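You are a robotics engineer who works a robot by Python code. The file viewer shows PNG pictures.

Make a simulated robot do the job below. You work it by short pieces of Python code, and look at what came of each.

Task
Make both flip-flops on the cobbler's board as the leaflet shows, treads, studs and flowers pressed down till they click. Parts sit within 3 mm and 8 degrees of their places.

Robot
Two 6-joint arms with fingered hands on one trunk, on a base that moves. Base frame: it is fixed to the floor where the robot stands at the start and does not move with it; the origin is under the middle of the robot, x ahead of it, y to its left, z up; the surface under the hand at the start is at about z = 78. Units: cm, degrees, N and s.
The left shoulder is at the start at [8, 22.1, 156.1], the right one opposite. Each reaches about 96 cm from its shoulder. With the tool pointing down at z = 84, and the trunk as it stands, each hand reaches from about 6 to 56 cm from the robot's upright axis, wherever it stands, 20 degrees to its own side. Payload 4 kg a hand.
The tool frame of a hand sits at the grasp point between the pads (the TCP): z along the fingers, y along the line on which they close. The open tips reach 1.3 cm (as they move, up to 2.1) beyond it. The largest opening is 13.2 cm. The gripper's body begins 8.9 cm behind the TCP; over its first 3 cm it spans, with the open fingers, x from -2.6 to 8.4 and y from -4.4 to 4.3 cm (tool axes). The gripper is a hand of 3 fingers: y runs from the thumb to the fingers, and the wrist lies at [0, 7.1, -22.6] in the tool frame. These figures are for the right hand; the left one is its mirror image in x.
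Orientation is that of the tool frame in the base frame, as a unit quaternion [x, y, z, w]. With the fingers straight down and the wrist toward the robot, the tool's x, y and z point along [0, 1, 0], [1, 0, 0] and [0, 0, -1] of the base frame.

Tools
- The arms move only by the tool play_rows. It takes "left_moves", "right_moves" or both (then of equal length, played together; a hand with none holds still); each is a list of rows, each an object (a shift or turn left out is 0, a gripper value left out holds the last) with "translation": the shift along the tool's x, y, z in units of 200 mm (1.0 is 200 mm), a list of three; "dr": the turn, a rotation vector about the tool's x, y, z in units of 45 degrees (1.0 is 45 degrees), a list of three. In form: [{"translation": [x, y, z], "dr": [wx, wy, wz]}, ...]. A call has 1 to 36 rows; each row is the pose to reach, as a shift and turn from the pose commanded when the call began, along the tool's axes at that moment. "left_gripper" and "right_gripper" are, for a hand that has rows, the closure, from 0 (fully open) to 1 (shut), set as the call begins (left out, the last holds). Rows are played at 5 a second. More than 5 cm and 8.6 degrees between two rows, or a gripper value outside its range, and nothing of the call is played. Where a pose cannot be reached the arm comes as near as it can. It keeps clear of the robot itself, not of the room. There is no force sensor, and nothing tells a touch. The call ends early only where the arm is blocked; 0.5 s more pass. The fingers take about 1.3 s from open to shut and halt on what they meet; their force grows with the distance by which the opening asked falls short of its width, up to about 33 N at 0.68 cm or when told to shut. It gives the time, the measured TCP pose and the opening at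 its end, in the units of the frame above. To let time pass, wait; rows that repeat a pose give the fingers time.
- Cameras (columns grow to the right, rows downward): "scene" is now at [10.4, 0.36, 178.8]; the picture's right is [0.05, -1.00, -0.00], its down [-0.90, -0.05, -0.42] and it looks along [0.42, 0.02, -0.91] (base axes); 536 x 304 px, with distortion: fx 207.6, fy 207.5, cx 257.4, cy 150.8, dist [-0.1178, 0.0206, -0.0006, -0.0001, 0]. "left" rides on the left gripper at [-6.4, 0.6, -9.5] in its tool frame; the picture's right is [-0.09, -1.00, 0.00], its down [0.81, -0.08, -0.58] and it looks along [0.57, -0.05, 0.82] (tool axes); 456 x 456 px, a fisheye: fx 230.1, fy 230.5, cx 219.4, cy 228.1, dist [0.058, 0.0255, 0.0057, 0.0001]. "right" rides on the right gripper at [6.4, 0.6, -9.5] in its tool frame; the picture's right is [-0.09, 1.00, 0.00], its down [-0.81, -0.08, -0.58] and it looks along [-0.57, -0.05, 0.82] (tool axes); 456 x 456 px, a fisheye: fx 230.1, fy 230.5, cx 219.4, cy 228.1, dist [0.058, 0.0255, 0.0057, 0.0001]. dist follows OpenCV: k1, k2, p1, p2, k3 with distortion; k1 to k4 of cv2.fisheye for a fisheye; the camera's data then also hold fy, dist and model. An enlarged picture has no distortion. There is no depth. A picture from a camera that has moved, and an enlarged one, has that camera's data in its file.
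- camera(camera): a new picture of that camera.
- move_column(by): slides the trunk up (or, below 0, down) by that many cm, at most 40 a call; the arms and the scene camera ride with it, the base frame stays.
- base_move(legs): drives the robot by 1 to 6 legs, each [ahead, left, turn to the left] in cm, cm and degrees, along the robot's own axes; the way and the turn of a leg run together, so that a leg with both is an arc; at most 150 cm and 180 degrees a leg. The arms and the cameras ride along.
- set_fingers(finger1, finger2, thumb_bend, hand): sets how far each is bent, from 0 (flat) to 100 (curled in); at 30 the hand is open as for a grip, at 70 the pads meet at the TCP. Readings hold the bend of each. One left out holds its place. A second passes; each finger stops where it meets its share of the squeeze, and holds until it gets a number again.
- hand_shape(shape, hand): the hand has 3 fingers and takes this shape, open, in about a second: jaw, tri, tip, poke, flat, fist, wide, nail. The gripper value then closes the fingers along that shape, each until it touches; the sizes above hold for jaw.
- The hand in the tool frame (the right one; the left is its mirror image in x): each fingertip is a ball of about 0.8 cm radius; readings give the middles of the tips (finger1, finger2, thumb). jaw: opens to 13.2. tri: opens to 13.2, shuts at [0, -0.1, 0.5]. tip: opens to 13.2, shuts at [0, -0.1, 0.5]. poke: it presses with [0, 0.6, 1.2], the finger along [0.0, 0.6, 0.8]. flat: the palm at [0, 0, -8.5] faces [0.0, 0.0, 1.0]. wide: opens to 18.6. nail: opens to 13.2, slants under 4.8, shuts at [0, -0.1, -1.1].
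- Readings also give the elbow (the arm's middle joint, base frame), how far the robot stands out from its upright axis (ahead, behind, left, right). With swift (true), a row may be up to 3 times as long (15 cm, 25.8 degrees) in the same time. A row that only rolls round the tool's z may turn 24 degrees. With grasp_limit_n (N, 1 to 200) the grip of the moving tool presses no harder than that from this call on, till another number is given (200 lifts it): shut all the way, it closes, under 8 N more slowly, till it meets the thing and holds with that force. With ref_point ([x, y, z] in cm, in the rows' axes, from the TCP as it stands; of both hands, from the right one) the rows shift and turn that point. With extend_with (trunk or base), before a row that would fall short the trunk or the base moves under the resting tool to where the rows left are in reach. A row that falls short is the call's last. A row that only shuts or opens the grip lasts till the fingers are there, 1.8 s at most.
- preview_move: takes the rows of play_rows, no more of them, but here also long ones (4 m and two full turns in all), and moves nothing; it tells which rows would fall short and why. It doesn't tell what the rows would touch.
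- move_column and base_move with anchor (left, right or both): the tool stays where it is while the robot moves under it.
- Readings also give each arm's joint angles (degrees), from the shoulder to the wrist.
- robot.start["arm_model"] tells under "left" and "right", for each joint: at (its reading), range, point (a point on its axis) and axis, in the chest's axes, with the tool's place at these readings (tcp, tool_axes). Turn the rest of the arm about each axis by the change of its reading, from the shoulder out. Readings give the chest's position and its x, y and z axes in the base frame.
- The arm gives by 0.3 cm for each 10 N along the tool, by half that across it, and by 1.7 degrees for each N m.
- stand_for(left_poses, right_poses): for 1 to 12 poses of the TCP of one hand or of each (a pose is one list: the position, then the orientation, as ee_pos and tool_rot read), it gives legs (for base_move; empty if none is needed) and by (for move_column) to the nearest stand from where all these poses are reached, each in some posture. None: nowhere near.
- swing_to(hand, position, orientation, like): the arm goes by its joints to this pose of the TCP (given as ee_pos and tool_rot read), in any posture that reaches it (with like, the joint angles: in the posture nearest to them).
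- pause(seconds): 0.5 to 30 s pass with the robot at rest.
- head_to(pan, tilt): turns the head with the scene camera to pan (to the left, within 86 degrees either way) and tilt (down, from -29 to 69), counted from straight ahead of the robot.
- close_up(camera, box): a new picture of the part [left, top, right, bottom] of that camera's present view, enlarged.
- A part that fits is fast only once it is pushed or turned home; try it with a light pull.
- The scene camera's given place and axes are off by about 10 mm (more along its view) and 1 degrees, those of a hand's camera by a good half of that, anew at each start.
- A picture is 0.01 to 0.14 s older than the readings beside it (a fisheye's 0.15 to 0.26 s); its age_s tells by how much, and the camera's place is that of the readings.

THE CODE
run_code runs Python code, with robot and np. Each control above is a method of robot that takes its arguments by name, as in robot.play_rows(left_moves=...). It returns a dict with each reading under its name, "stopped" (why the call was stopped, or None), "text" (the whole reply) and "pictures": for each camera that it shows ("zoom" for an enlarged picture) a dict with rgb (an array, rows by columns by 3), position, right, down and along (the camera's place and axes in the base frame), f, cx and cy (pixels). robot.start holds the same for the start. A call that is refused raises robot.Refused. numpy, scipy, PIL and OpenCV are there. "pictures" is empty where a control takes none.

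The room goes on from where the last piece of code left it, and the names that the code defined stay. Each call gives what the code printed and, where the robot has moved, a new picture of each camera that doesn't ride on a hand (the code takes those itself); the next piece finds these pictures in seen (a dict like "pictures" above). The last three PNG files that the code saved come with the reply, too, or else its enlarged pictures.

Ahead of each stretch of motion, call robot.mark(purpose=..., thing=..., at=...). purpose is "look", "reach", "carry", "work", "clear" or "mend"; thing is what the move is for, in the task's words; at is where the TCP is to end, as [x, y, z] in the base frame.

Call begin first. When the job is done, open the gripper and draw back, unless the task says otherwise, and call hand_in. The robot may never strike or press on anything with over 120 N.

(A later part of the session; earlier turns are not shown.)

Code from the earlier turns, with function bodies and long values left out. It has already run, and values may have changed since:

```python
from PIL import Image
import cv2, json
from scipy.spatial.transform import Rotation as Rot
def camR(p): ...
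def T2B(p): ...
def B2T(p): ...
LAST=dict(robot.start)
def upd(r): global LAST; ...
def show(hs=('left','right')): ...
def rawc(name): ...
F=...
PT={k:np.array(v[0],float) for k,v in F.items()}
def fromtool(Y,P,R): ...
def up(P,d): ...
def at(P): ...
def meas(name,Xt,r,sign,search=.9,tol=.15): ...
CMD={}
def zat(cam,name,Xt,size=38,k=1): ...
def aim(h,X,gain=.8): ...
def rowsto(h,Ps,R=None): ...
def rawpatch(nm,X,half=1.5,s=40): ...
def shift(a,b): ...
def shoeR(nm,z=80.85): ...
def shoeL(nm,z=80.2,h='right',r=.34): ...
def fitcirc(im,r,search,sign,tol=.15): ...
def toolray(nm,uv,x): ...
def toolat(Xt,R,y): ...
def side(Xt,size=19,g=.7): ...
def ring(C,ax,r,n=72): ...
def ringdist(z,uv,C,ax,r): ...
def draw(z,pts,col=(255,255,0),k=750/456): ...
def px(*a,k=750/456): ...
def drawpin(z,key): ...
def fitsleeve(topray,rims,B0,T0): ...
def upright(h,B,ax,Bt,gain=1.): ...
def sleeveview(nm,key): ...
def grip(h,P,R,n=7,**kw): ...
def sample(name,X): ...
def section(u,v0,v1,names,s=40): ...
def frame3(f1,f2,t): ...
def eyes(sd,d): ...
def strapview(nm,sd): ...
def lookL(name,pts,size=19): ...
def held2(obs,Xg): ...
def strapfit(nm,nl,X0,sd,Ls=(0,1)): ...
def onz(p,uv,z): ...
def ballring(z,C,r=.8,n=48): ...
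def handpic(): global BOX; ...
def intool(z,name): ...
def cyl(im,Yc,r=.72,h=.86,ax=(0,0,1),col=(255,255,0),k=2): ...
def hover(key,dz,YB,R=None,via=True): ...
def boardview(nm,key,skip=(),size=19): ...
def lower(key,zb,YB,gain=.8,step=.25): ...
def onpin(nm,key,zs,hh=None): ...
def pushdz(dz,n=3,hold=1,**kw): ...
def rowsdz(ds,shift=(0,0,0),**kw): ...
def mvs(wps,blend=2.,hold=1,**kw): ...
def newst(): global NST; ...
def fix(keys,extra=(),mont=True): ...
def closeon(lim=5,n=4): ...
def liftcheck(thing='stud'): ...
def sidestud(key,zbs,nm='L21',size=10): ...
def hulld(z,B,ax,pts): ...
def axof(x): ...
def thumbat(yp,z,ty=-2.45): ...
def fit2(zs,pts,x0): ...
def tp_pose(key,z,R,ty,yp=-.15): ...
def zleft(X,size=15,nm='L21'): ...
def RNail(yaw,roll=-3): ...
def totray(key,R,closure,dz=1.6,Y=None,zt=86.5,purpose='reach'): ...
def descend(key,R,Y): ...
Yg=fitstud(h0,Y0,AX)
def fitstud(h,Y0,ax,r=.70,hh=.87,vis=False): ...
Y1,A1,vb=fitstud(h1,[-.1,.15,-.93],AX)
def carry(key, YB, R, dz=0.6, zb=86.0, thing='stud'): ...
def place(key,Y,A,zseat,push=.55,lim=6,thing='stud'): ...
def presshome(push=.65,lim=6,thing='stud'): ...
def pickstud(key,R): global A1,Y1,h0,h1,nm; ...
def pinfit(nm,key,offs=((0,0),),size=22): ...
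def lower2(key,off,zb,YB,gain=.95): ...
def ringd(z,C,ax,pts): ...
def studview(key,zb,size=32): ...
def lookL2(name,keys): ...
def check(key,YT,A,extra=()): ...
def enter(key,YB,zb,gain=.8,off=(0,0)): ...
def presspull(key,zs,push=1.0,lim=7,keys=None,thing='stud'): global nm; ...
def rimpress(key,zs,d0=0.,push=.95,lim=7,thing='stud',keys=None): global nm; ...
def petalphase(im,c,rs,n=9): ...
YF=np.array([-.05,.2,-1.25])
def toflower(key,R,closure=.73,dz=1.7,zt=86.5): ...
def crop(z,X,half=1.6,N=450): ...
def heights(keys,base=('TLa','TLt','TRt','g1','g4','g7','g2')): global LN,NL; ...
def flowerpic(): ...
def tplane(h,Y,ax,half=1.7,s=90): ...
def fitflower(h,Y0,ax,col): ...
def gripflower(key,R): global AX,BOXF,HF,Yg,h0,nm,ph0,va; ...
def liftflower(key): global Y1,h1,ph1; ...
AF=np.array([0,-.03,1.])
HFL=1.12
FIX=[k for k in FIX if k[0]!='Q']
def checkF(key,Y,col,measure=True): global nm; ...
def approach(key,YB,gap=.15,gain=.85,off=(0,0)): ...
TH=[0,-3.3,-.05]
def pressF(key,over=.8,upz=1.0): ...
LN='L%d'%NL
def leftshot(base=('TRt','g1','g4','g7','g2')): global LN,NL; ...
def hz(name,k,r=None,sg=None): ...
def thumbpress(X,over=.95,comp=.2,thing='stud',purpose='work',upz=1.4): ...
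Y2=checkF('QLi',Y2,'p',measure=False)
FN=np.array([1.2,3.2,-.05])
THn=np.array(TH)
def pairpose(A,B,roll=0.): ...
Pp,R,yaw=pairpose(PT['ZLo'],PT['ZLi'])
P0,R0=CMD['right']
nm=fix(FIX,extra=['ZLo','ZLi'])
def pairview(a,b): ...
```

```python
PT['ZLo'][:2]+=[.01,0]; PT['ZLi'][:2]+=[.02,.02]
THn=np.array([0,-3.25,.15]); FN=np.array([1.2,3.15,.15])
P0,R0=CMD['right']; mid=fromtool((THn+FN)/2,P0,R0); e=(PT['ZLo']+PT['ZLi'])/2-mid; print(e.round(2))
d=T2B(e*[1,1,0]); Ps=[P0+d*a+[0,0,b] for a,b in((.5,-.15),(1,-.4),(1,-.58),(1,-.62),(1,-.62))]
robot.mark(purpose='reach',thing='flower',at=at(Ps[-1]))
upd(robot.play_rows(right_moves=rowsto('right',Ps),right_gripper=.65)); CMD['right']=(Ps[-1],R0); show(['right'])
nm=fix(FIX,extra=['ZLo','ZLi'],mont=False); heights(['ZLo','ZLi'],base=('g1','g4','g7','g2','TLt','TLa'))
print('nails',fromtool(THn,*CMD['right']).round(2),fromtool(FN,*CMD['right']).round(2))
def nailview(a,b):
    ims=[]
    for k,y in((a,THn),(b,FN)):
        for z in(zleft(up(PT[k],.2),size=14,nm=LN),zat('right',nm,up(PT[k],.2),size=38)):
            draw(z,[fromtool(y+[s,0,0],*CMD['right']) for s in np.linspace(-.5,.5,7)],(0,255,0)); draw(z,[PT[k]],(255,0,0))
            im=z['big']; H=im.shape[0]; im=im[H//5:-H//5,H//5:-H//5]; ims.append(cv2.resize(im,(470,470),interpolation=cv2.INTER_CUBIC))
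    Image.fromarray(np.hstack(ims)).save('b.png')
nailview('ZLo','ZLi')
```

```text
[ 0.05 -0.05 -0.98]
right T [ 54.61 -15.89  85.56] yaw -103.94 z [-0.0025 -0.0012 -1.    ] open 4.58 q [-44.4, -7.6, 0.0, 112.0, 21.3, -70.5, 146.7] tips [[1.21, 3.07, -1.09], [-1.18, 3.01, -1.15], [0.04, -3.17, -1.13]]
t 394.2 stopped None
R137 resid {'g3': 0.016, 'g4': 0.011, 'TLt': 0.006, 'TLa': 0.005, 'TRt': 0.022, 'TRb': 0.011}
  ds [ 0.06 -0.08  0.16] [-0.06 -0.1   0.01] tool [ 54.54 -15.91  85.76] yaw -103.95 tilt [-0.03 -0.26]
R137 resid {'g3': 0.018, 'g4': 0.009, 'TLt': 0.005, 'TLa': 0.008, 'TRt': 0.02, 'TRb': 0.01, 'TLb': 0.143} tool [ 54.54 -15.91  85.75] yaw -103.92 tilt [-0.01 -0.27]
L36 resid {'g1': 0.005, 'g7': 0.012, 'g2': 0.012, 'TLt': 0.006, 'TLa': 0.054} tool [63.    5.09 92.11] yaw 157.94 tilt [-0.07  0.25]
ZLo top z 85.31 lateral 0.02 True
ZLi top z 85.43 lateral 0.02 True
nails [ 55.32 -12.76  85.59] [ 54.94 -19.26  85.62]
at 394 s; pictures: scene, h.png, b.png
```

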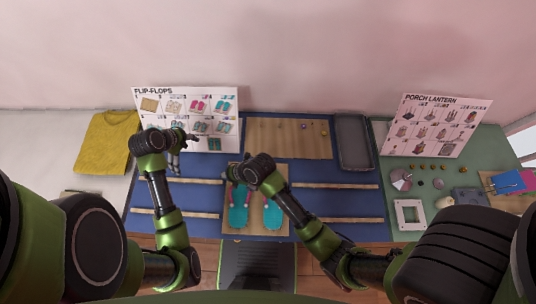

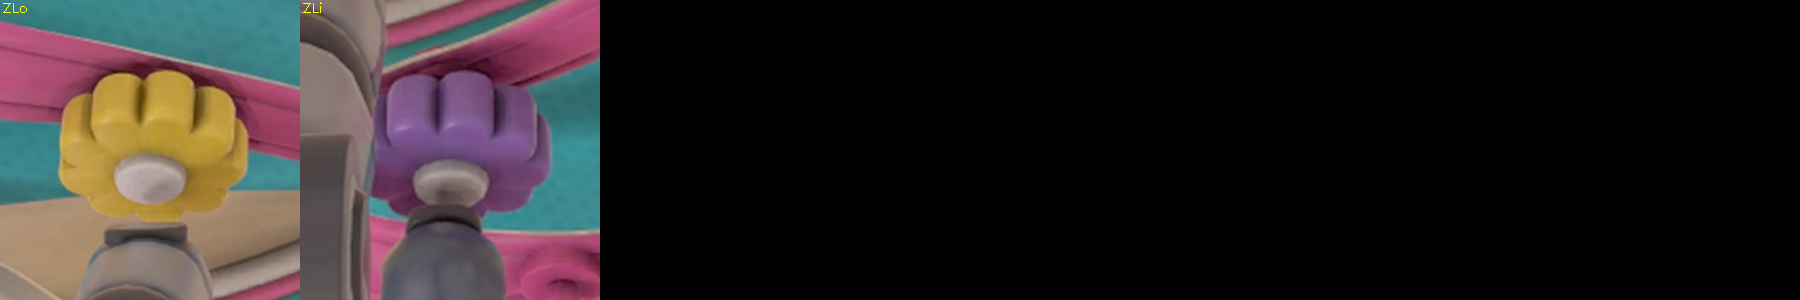

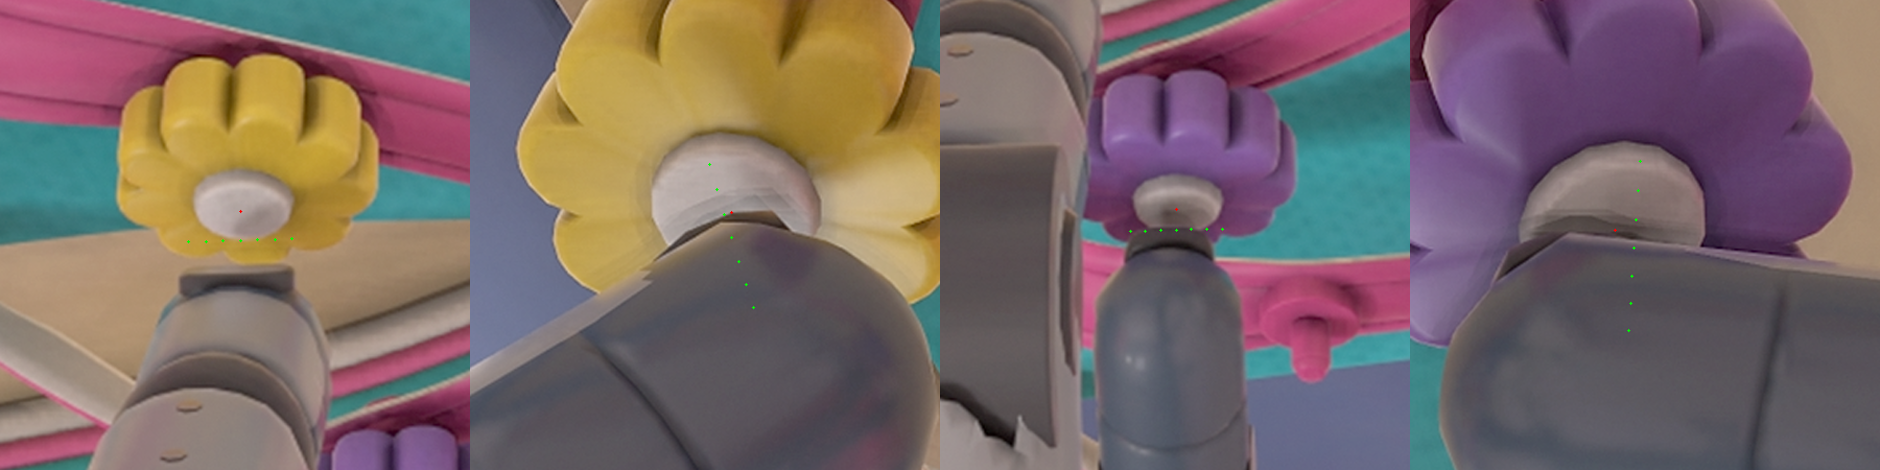

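```python
robot.mark(purpose='reach',thing='flower',at=at(up(CMD['right'][0],.05)))
rowsdz([.05,.05,.05,.05],right_gripper=.632)
THn=np.array([0,-3.35,.18]); FN=np.array([1.2,3.25,.18])
nm=fix(FIX,extra=['ZLo','ZLi'],mont=False); heights(['ZLo','ZLi'],base=('g1','g4','g7','g2','TLt','TLa'))
print('nails',fromtool(THn,*CMD['right']).round(2),fromtool(FN,*CMD['right']).round(2)); nailview('ZLo','ZLi')
```

```text
right T [ 54.62 -15.92  85.61] yaw -103.94 z [-0.0025 -0.0012 -1.    ] open 4.82 q [-44.3, -7.7, 0.0, 112.1, 21.4, -70.6, 146.7] tips [[1.18, 3.17, -1.13], [-1.26, 3.16, -1.06], [0.06, -3.31, -1.23]]
t 395.2 stopped None
R138 resid {'g3': 0.016, 'g4': 0.007, 'TLt': 0.003, 'TLa': 0.012, 'TRt': 0.024, 'TRb': 0.012, 'TLb': 0.008}
  ds [ 0.03 -0.05  0.05] [-0.06 -0.11  0.02] tool [ 54.54 -15.91  85.69] yaw -103.94 tilt [ 0.02 -0.23]
R138 resid {'g3': 0.017, 'g4': 0.01, 'TLt': 0.004, 'TLa': 0.009, 'TRt': 0.022, 'TRb': 0.012, 'TLb': 0.004} tool [ 54.54 -15.91  85.69] yaw -103.95 tilt [ 0.02 -0.22]
L37 resid {'g1': 0.004, 'g4': 0.009, 'g7': 0.01, 'g2': 0.018, 'TLt': 0.005, 'TLa': 0.052} tool [63.   5.1 92.1] yaw 157.94 tilt [-0.07  0.21]
ZLo top z 85.31 lateral 0.03 True
ZLi top z 85.44 lateral 0.01 True
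nails [ 55.35 -12.66  85.5 ] [ 54.92 -19.36  85.52]
at 395 s; pictures: scene, h.png, b.png
```

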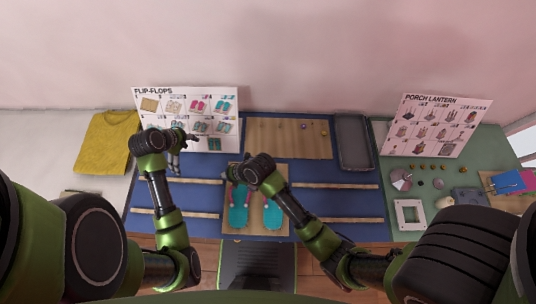

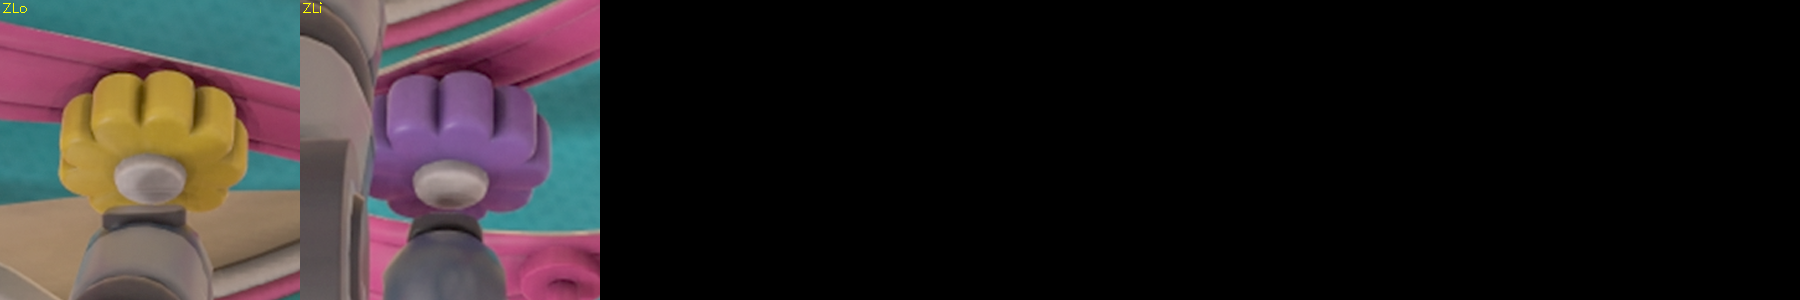

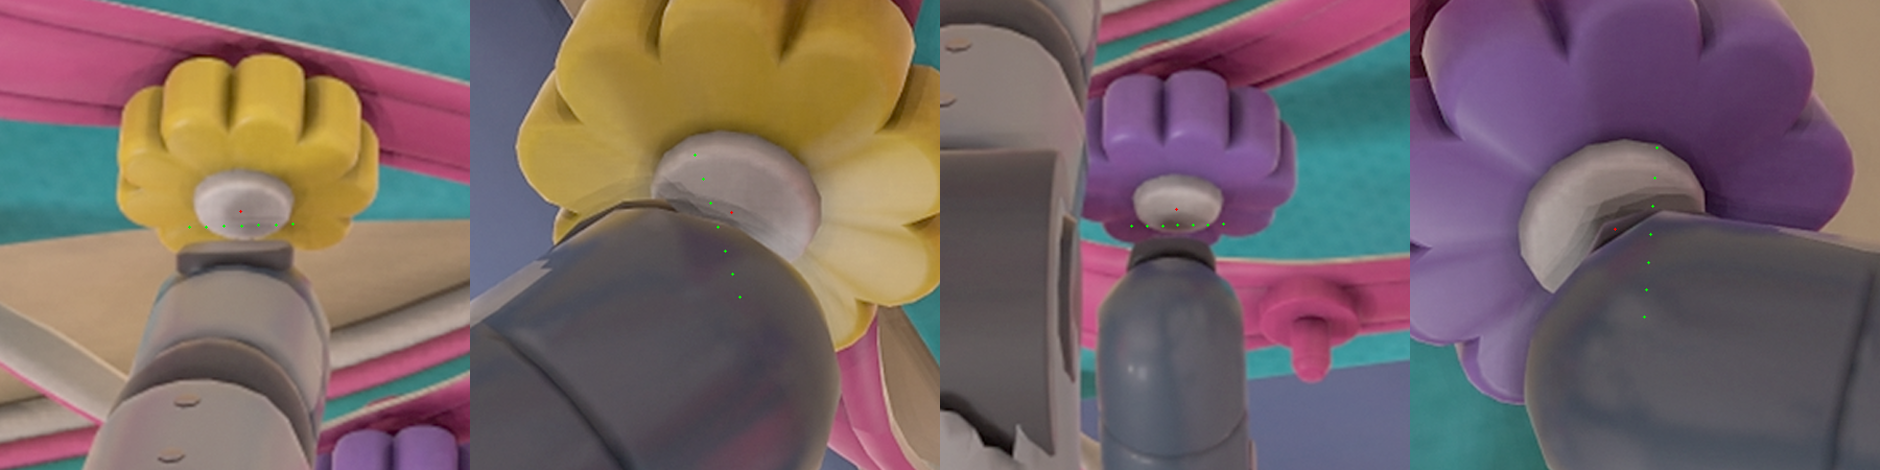

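```python
THn=np.array([0,-3.35,.03]); FN=np.array([1.2,3.2,.03])
def pairpress(a,b,over=.8,comp=.12):
    P0,R0=CMD['right']; mid=fromtool((THn+FN)/2,P0,R0); e=(PT[a]+PT[b])/2-mid; print('to go',e.round(2)); d=T2B(e*[1,1,0]); g=e[2]; ey=R0[:,1]*[1,1,0]
    st=([(.6,g*.4,0),(1,g*.78,0)] if g<-.5 else [(1,g*.6,0)])+[(1,g,0),(1,g-over*.35,.35),(1,g-over*.7,.7),(1,g-over,1),(1,g-over,1),(1,g-over,1)]
    Ps=[P0+d*s+[0,0,z]+ey*comp*c for s,z,c in st]
    robot.mark(purpose='work',thing='flowers',at=at(P0+d+[0,0,g]))
    upd(robot.play_rows(right_moves=rowsto('right',Ps))); CMD['right']=(Ps[-1],R0); show(['right']); print('commanded',B2T(Ps[-1]).round(2))
def loadview(a,b):
    global nm
    Pc=CMD['right']; CMD['right']=(up(Pc[0],.6),Pc[1]); nm=fix(FIX,extra=[a,b],mont=False); print('deficit',B2T(CMD['right'][0]-Pc[0]).round(2))
    heights([k for k in('TLa','TLb','TLt','TRa','TRb','TRt') if k[1]==a[1]],base=('g1','g4','g7','g2')); nailview(a,b); CMD['right']=Pc
PT['ZLo'][2]=85.31
pairpress('ZLo','ZLi'); loadview('ZLo','ZLi')
```

```text
to go [-0.    0.04 -0.29]
right T [ 54.51 -15.85  85.32] yaw -103.94 z [ 0.0077  0.0101 -0.9999] open 4.8 q [-44.2, -7.9, 0.0, 111.4, 21.8, -69.0, 146.0] tips [[1.18, 3.17, -1.13], [-1.26, 3.16, -1.06], [0.06, -3.31, -1.23]]
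t 397.2 stopped None
commanded [ 54.51 -15.99  84.6 ]
R139 resid {'g3': 0.025, 'g4': 0.01, 'TLt': 0.012, 'TLa': 0.013, 'TRt': 0.016, 'TRb': 0.018, 'TLb': 0.004}
  ds [ 0.03 -0.03 -0.04] [-0.14 -0.09  0.02] tool [ 54.61 -15.82  85.22] yaw -103.95 tilt [0.37 0.3 ]
R139 resid {'g3': 0.021, 'g4': 0.014, 'TLt': 0.011, 'TLa': 0.012, 'TRt': 0.018, 'TRb': 0.008, 'TRa': 0.224, 'TLb': 0.009} tool [ 54.6  -15.83  85.22] yaw -103.95 tilt [0.41 0.35]
deficit [0.09 0.16 0.62]
L38 resid {'g1': 0.011, 'g4': 0.009, 'g7': 0.004, 'g2': 0.017} tool [62.93  5.08 92.1 ] yaw 157.91 tilt [-0.07  0.18]
TLa top z 82.07 lateral 0.04 True
TLb top z 82.09 lateral 0.02 True
TLt top z 84.66 lateral 0.01 True
at 397 s; pictures: scene, h.png, b.png
```

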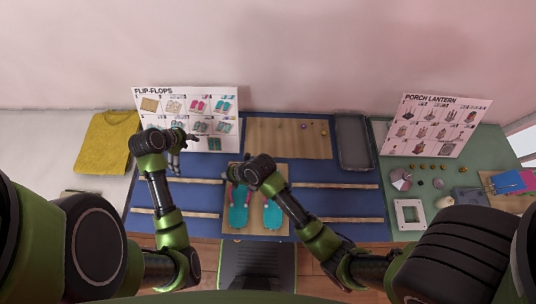

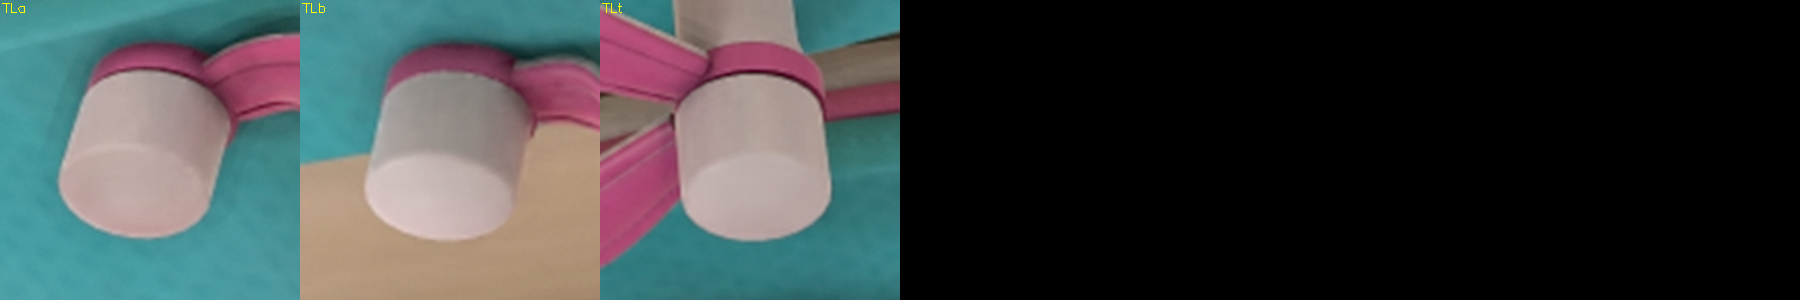

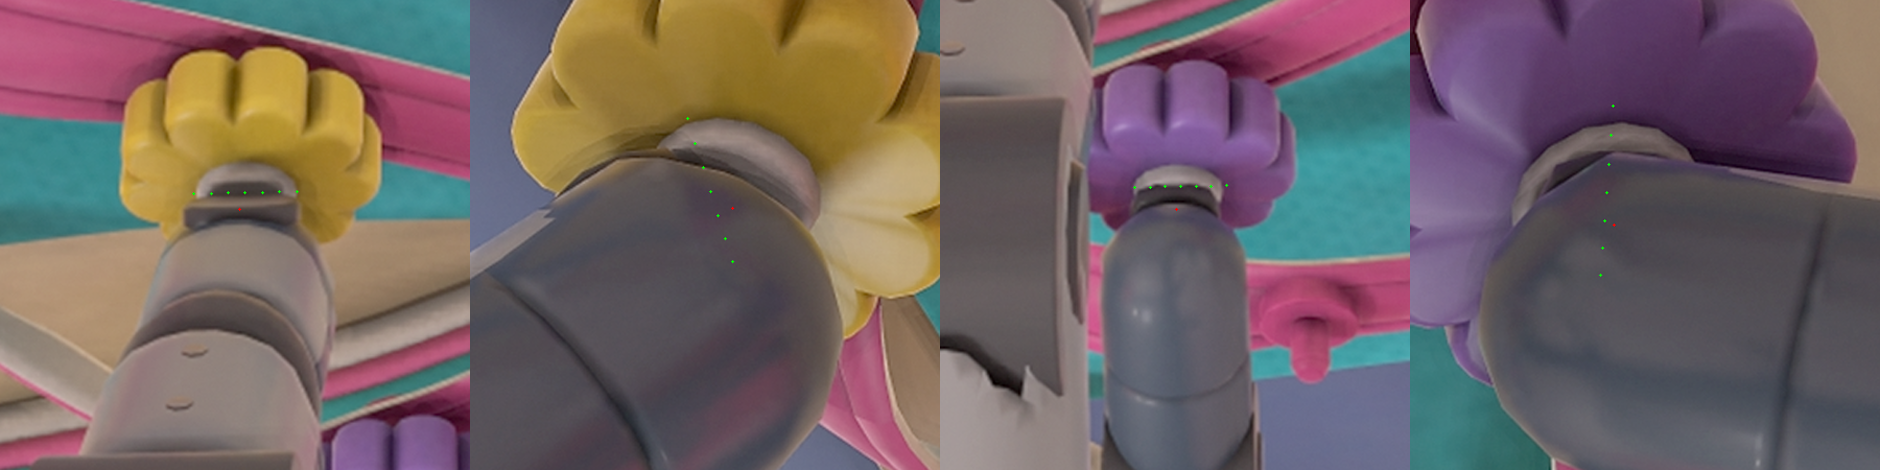

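```python
robot.mark(purpose='clear',thing='flowers',at=at(up(CMD['right'][0],1.8)))
rowsdz([.4,.9,1.4,1.72,1.8])
nm=fix(FIX,extra=['ZLo','ZLi'],mont=False)
def stereoZ(k):
    ms=[(n,meas(n,PT[k],.46,-1,search=.3,tol=.04)) for n in(nm,LN)]; A=np.zeros((3,3)); b=np.zeros(3)
    for n,m in ms:
        p=rawc(n); d=B2T(camR(p)@m['d']); d/=np.linalg.norm(d); o=B2T(p['position']); M=np.eye(3)-np.outer(d,d); A+=M; b+=M@o
    X=np.linalg.solve(A,b); print(k,'stereo',X.round(2),[m['ok'] for n,m in ms]); return X
heights(['ZLo','ZLi','TLa','TLb','TLt'],base=('g1','g4','g7','g2','TRt'))
for k in('ZLo','ZLi'): stereoZ(k)
a,b=nm,LN; nm,LN='R136','L35'
for k in('ZLo','ZLi'): stereoZ(k)
nm,LN=a,b
```

```text
right T [ 54.57 -15.98  86.36] yaw -103.94 z [-6.0e-04 -1.9e-03 -1.0e+00] open 4.9 q [-44.2, -7.5, 0.0, 113.4, 21.3, -71.9, 147.1] tips [[1.16, 3.11, -0.96], [-1.26, 3.16, -1.06], [-0.05, -3.36, -1.16]]
t 398.6 stopped None
R140 resid {'g3': 0.018, 'g4': 0.011, 'TLt': 0.009, 'TLa': 0.022, 'TRt': 0.022, 'TRb': 0.007, 'TLb': 0.041}
  ds [-0.06 -0.04 -0.1 ] [-0.05 -0.3   0.  ] tool [ 54.55 -15.95  86.39] yaw -103.90 tilt [ 0.07 -0.18]
R140 resid {'g3': 0.015, 'g4': 0.011, 'TLt': 0.007, 'TLa': 0.013, 'TRt': 0.021, 'TRb': 0.004, 'TLb': 0.028} tool [ 54.55 -15.95  86.39] yaw -103.91 tilt [ 0.06 -0.18]
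L39 resid {'g1': 0.006, 'g4': 0.013, 'g7': 0.003, 'g2': 0.021, 'TRt': 0.016} tool [63.01  5.1  92.12] yaw 157.91 tilt [-0.05  0.21]
ZLo top z 85.31 lateral 0.03 True
ZLi top z 85.34 lateral 0.01 True
TLa top z 82.07 lateral 0.05 True
TLb top z 82.08 lateral 0.03 True
TLt top z 84.67 lateral 0.00 True
ZLo stereo [ 55.34 -12.7   85.32] [np.True_, np.True_]
ZLi stereo [ 54.94 -19.24  85.32] [np.True_, np.True_]
ZLo stereo [ 55.33 -12.69  85.32] [np.True_, np.True_]
ZLi stereo [ 54.97 -19.2   85.44] [np.True_, np.True_]
at 399 s; pictures: scene, h.png
```

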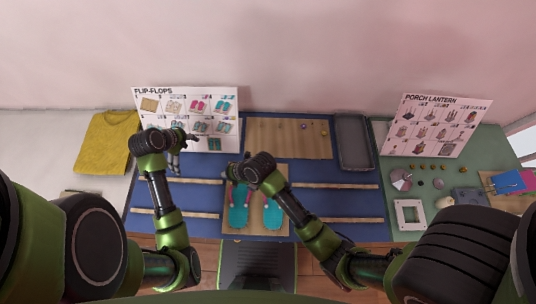

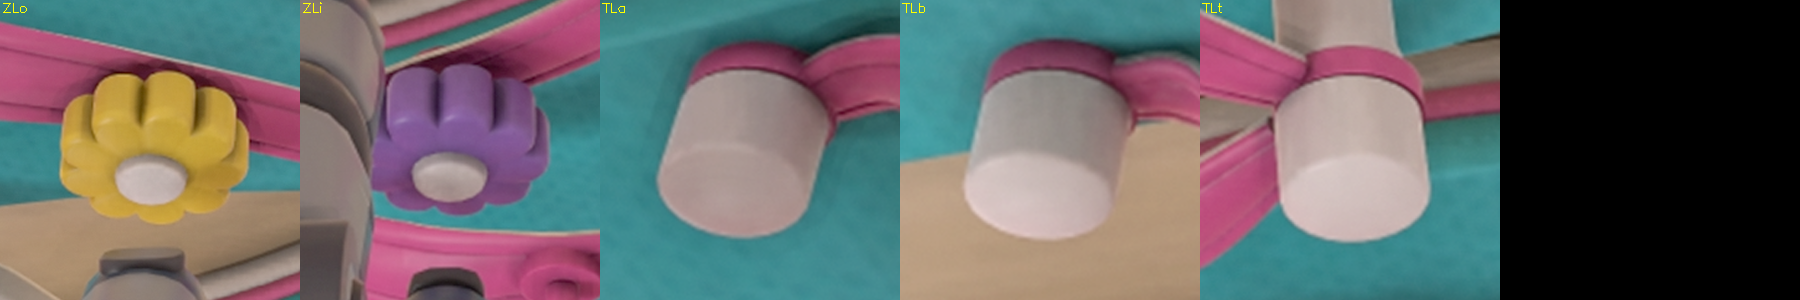

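```python
PT['ZLo']=np.array([55.33,-12.70,85.32]); PT['ZLi']=np.array([54.94,-19.24,85.32]); FIX+=['ZLo','ZLi']
R=RNail(-140)
Ph=toolat(up(PT['fy2'],0),R,YF); P0,R0=CMD['right']
rows=[{'translation':((Ph-P0)@R0/20).tolist(),'dr':(Rot.from_matrix(R0.T@R).as_rotvec(degrees=True)/45).tolist()}]
print(robot.preview_move(right_moves=rows)['text'][:400])
nm=toflower('fy2',R)
```

```text
every row is in reach
right fingertips at the last pose, as now bent (base frame): [[96.4, -17.9, 79.6], [94.3, -16.8, 79.7], [98.2, -11.4, 79.3]]
19 rows
right T [ 82.72 -52.04  80.02] yaw -139.71 z [-0.0383 -0.0313 -0.9988] open 3.54 q [11.4, 19.3, 0.0, 70.6, 31.0, -68.3, 121.5] tips [[1.2, 2.61, -1.11], [-1.2, 2.68, -1.08], [0.01, -2.62, -1.14]]
t 402.5 stopped None
R141 resid {'fy2': 0.002}
  ds [ 0.01 -0.12  0.13] [-0.05  0.02 -0.18] tool [ 82.58 -52.1   80.12] yaw -139.89 tilt [-2.32 -1.88]
R141 resid {'fy2': 0.0} tool [ 82.58 -52.09  80.12] yaw -139.89 tilt [-2.32 -1.88]
fy2 [ 0. -0.  0.] True 0.4650416131734329
{'fy2': array([0.06, 0.12, 0.43]), 'fp1': array([-5.09, -8.5 , -0.02])}
at 403 s; pictures: scene, m.png, b.png
```

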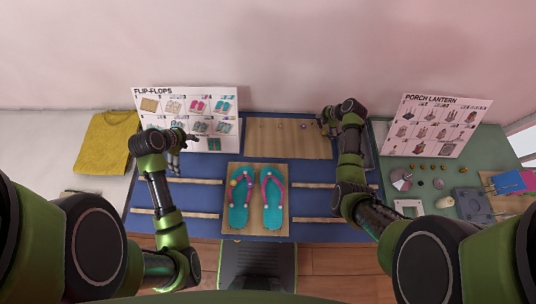

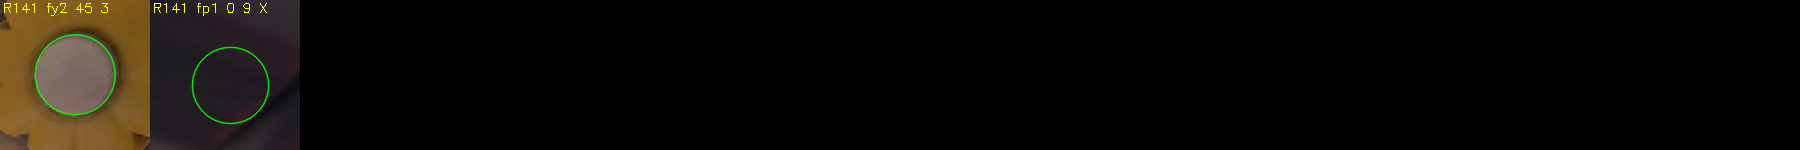

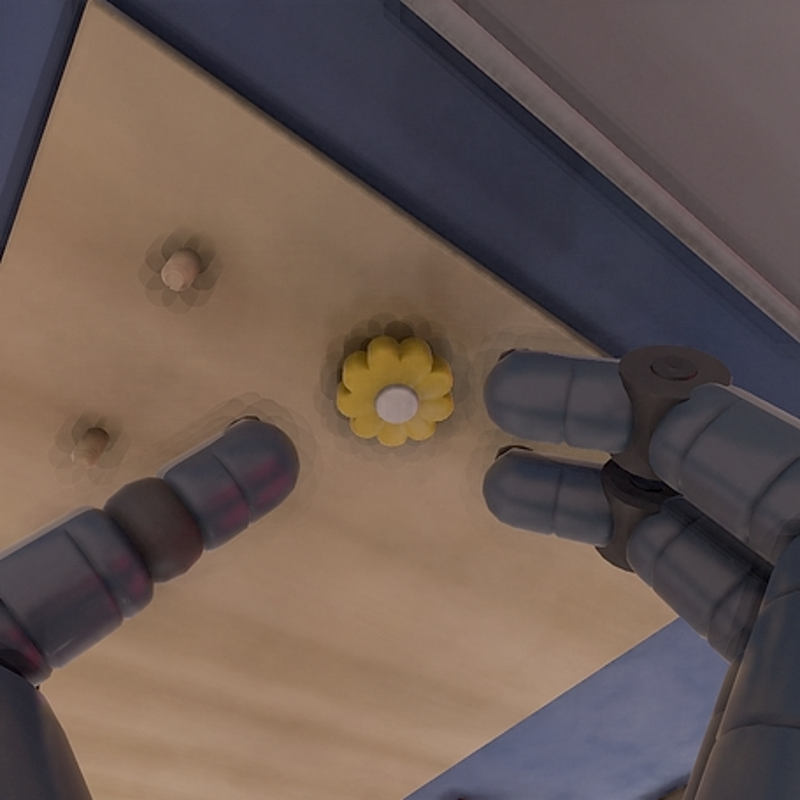

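```python
gripflower('fy2',R); print(Yg,LAST['right_opening'])
```

```text
right T [ 82.8  -52.25  78.51] yaw -139.60 z [-0.0371 -0.0297 -0.9989] open 3.58 q [11.7, 19.8, 0.0, 67.1, 31.9, -65.8, 119.5] tips [[1.2, 2.61, -1.11], [-1.2, 2.68, -1.08], [0.12, -2.59, -1.28]]
t 403.9 stopped None
right T [ 82.84 -52.26  78.48] yaw -139.60 z [-0.0383 -0.0313 -0.9988] open 1.75 q [11.7, 19.8, 0.0, 67.1, 31.9, -65.8, 119.5] tips [[1.17, 1.53, -1.08], [-1.23, 1.72, -1.11], [0.02, -1.78, -1.19]]
t 405.7 stopped None
deficit [0.   0.   0.07]
flower top [-0.09  0.1  -1.26] r 0.449 petal at -7.5 deg from tool x toward y amp 0.23
[-0.08737392  0.09711124 -1.26181956] 1.75
at 406 s; pictures: scene, a.png
```

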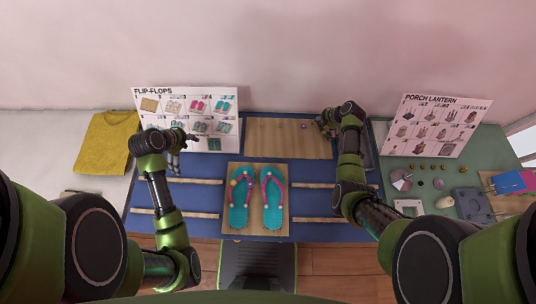

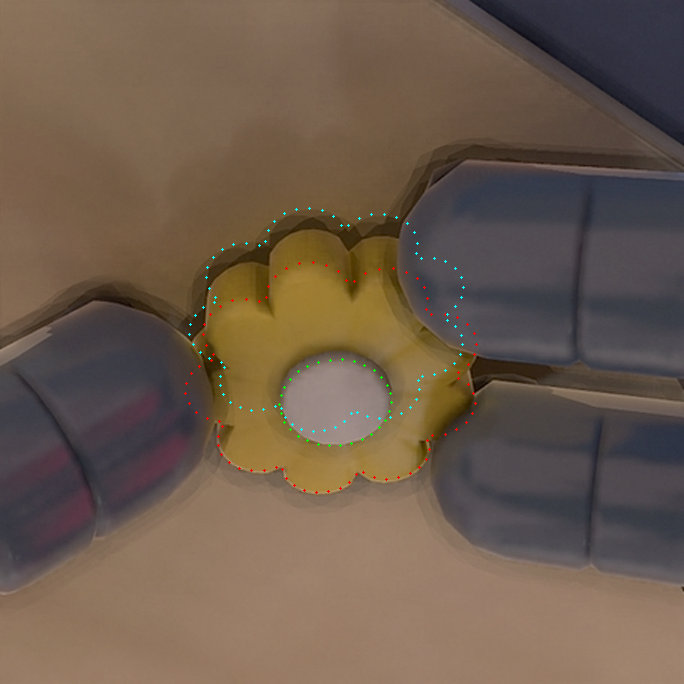

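```python
liftflower('fy2'); print(Y1,ph1)
```

```text
right T [ 82.51 -52.29  79.71] yaw -139.60 z [-0.0399 -0.0302 -0.9987] open 1.69 q [11.6, 19.3, 0.0, 69.9, 31.2, -67.8, 121.0] tips [[1.18, 1.47, -1.03], [-1.2, 1.63, -1.03], [-0.04, -1.96, -1.22]]
t 407.2 stopped None
flower top [-0.09  0.08 -1.19] r 0.447 petal at -8.0 deg from tool x toward y amp 0.22
[-0.09467143  0.08285338 -1.19181956] -8.0201178501303
at 407 s; pictures: scene, a.png
```

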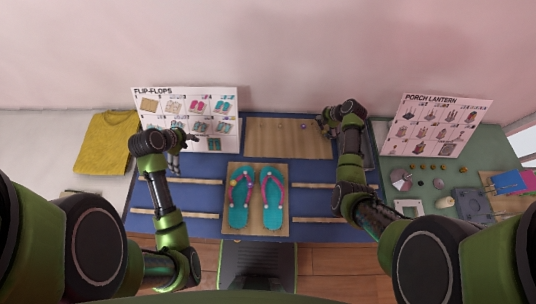

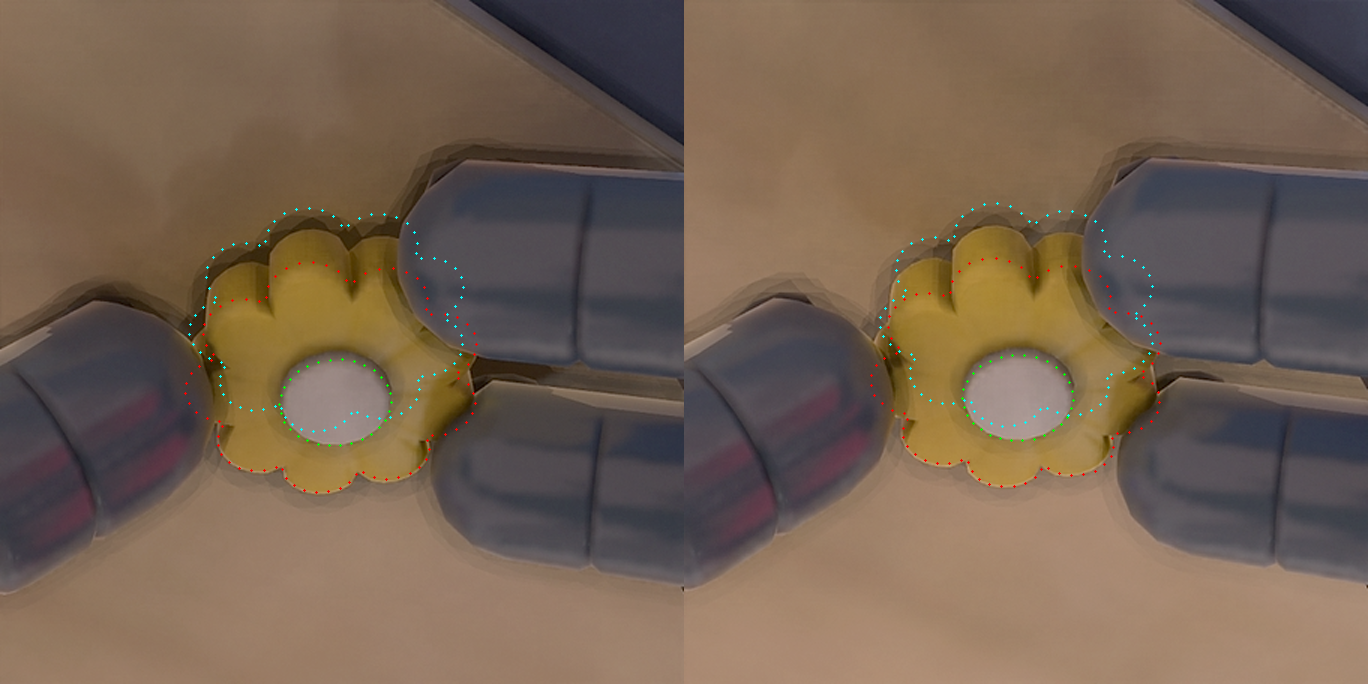

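```python
R=RNail(-118,-2)
carry('QRo',Y1+HFL*AF,R,dz=2.2,zb=86.5,thing='flower')
Y2=checkF('QRo',Y1,'y')
```

```text
16 rows
right T [ 55.49 -31.09  86.92] yaw -117.94 z [-0.0202 -0.028  -0.9994] open 1.7 q [-21.3, -19.3, 0.0, 124.6, 24.9, -76.3, 139.0] tips [[1.18, 1.47, -1.03], [-1.2, 1.63, -1.03], [-0.03, -1.83, -1.18]]
t 410.6 stopped None
R143 resid {'g2': 0.005, 'g3': 0.007, 'TLt': 0.004, 'TLa': 0.016, 'TRt': 0.005, 'TRa': 0.012, 'TLb': 0.007}
  ds [ 0.   -0.07  0.07] [ 0.12  0.06 -0.21] tool [ 55.5  -31.06  87.09] yaw -118.15 tilt [-1.14 -1.69]
R143 resid {'g2': 0.001, 'g3': 0.011, 'TLt': 0.005, 'TLa': 0.018, 'TRt': 0.01, 'TRa': 0.013, 'TLb': 0.004, 'ZLi': 0.118} tool [ 55.5  -31.07  87.09] yaw -118.16 tilt [-1.16 -1.68]
flower top [-0.1   0.08 -1.19] r 0.433 petal at -7.7 deg from tool x toward y amp 0.24
bottom [ 55.4  -31.06  87.17] err [ 0.11 -0.02  2.35] petal phase 19.5
peg [0.02 0.06 0.  ] True 0.14
at 411 s; pictures: scene, m.png, b.png
```

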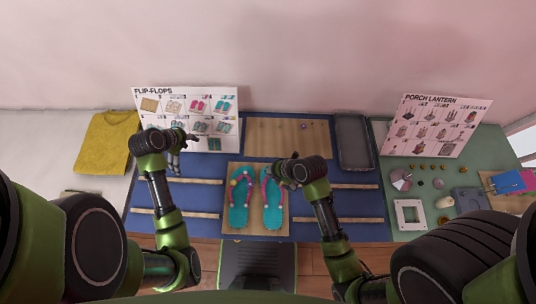

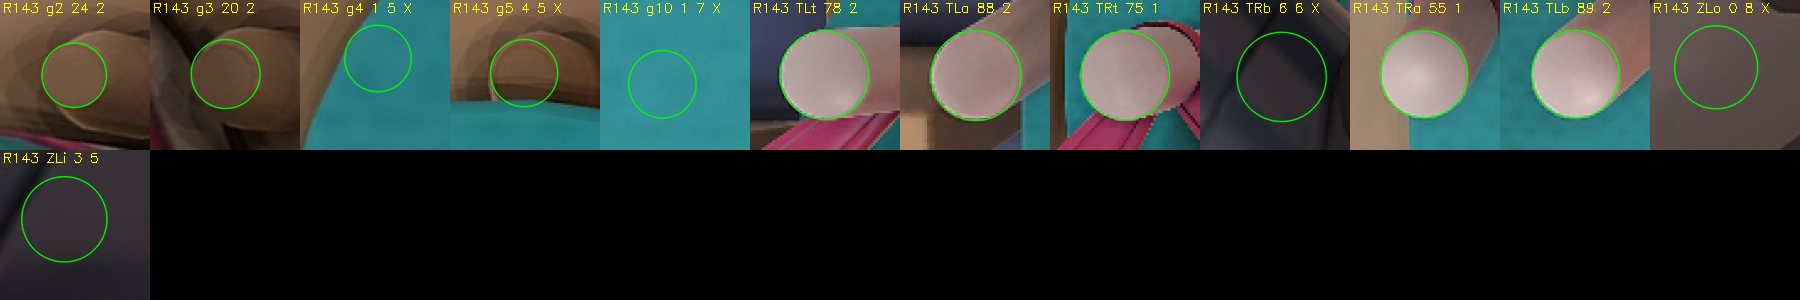

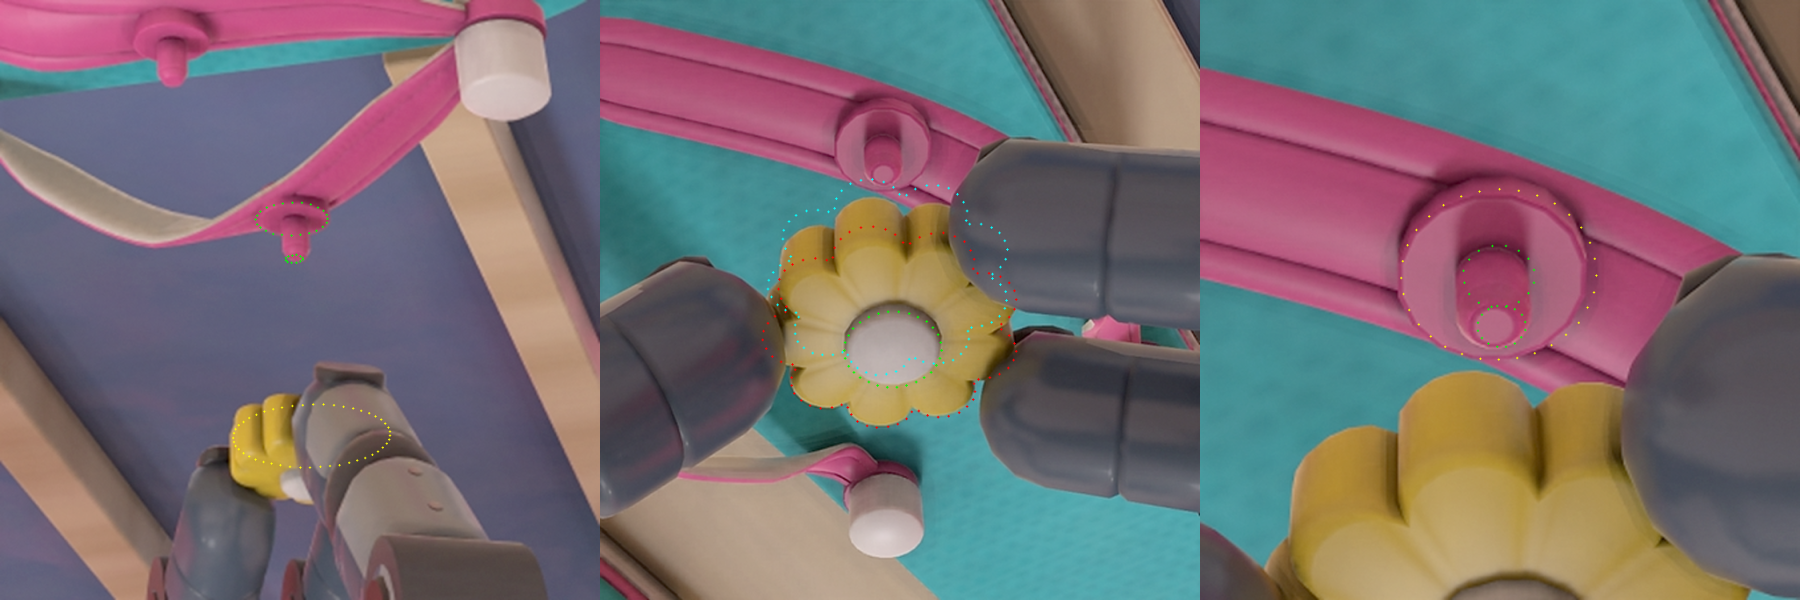

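```python
PT['QRo'][:2]+=[.025,.06]
approach('QRo',Y2+HFL*AF,gap=.2); Y2=checkF('QRo',Y2,'y',measure=False)
```

```text
right T [ 55.29 -31.01  84.89] yaw -117.94 z [-0.0202 -0.028  -0.9994] open 1.7 q [-21.5, -19.9, 0.0, 121.4, 25.3, -72.8, 137.5] tips [[1.18, 1.47, -1.03], [-1.2, 1.63, -1.03], [-0.03, -1.83, -1.18]]
t 411.9 stopped None
R144 resid {'g2': 0.006, 'g3': 0.015, 'TLt': 0.008, 'TLa': 0.022, 'TRt': 0.008, 'TRb': 0.048, 'TRa': 0.01, 'TLb': 0.013}
  ds [-0.03 -0.15 -0.05] [ 0.09  0.06 -0.24] tool [ 55.38 -31.01  84.92] yaw -118.12 tilt [-1.16 -1.65]
R144 resid {'g2': 0.017, 'g3': 0.015, 'TLt': 0.004, 'TLa': 0.019, 'TRt': 0.011, 'TRb': 0.046, 'TRa': 0.006, 'TLb': 0.007} tool [ 55.38 -31.03  84.93] yaw -118.15 tilt [-1.15 -1.63]
flower top [-0.1   0.08 -1.19] r 0.432 petal at -7.5 deg from tool x toward y amp 0.22
bottom [ 55.27 -31.02  85.  ] err [-0.04 -0.04  0.18] petal phase 19.4
at 412 s; pictures: scene, m.png, b.png
```

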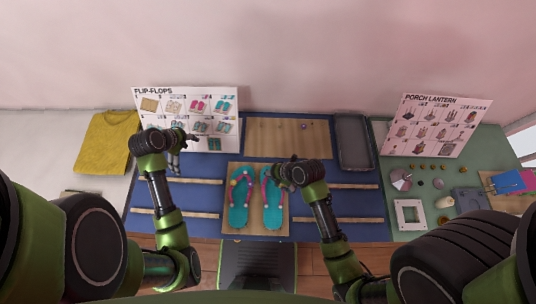

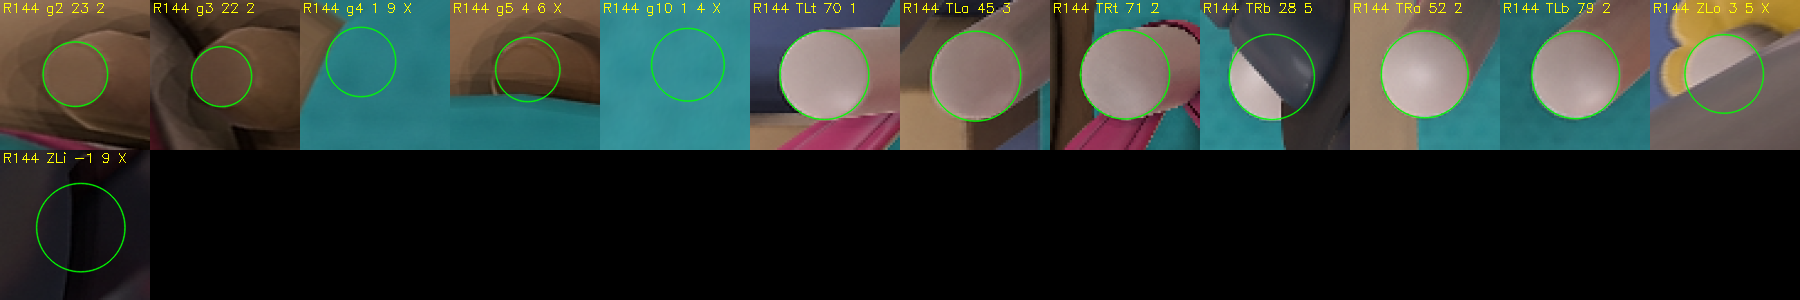

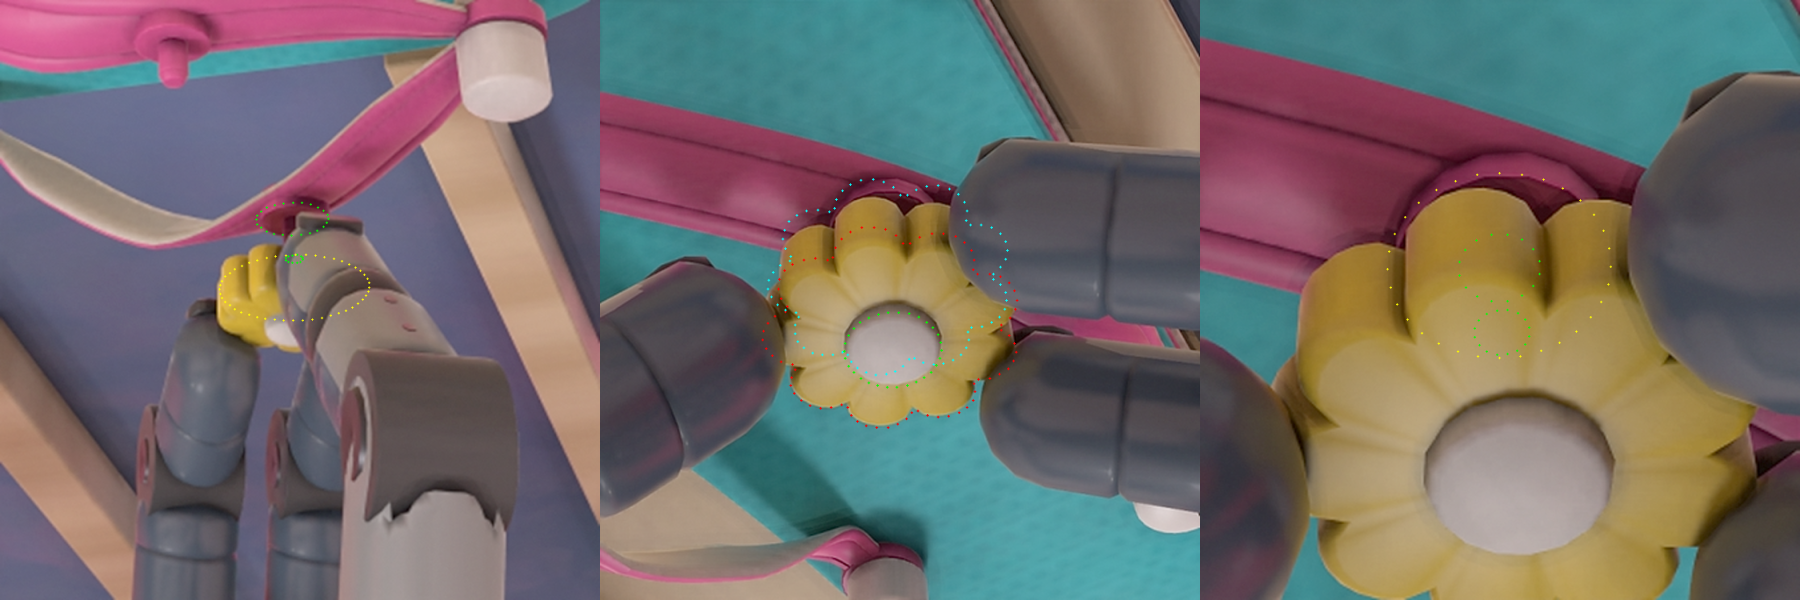

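```python
enter('QRo',Y2+HFL*AF,84.40,gain=.9,off=(.02,0)); Y2=checkF('QRo',Y2,'y',measure=False)
```

```text
right T [ 55.48 -30.94  84.24] yaw -117.94 z [-0.0202 -0.028  -0.9994] open 1.7 q [-21.2, -19.8, 0.0, 120.4, 25.5, -72.1, 136.8] tips [[1.18, 1.47, -1.03], [-1.2, 1.63, -1.03], [-0.03, -1.83, -1.18]]
t 413.1 stopped None
R145 resid {'g2': 0.006, 'g3': 0.014, 'TLt': 0.009, 'TLa': 0.025, 'TRt': 0.007, 'TRb': 0.033, 'TRa': 0.013, 'TLb': 0.006, 'ZLo': 0.005}
  ds [-0.01 -0.06  0.02] [ 0.01  0.05 -0.3 ] tool [ 55.52 -31.05  84.37] yaw -118.11 tilt [-1.15 -1.6 ]
R145 resid {'g2': 0.011, 'g3': 0.018, 'TLt': 0.007, 'TLa': 0.022, 'TRt': 0.017, 'TRb': 0.026, 'TRa': 0.009, 'TLb': 0.008, 'ZLo': 0.008} tool [ 55.52 -31.06  84.38] yaw -118.12 tilt [-1.15 -1.61]
flower top [-0.1   0.08 -1.19] r 0.433 petal at -7.4 deg from tool x toward y amp 0.23
bottom [ 55.41 -31.06  84.45] err [ 0.09 -0.08 -0.37] petal phase 19.3
at 413 s; pictures: scene, m.png, b.png
```

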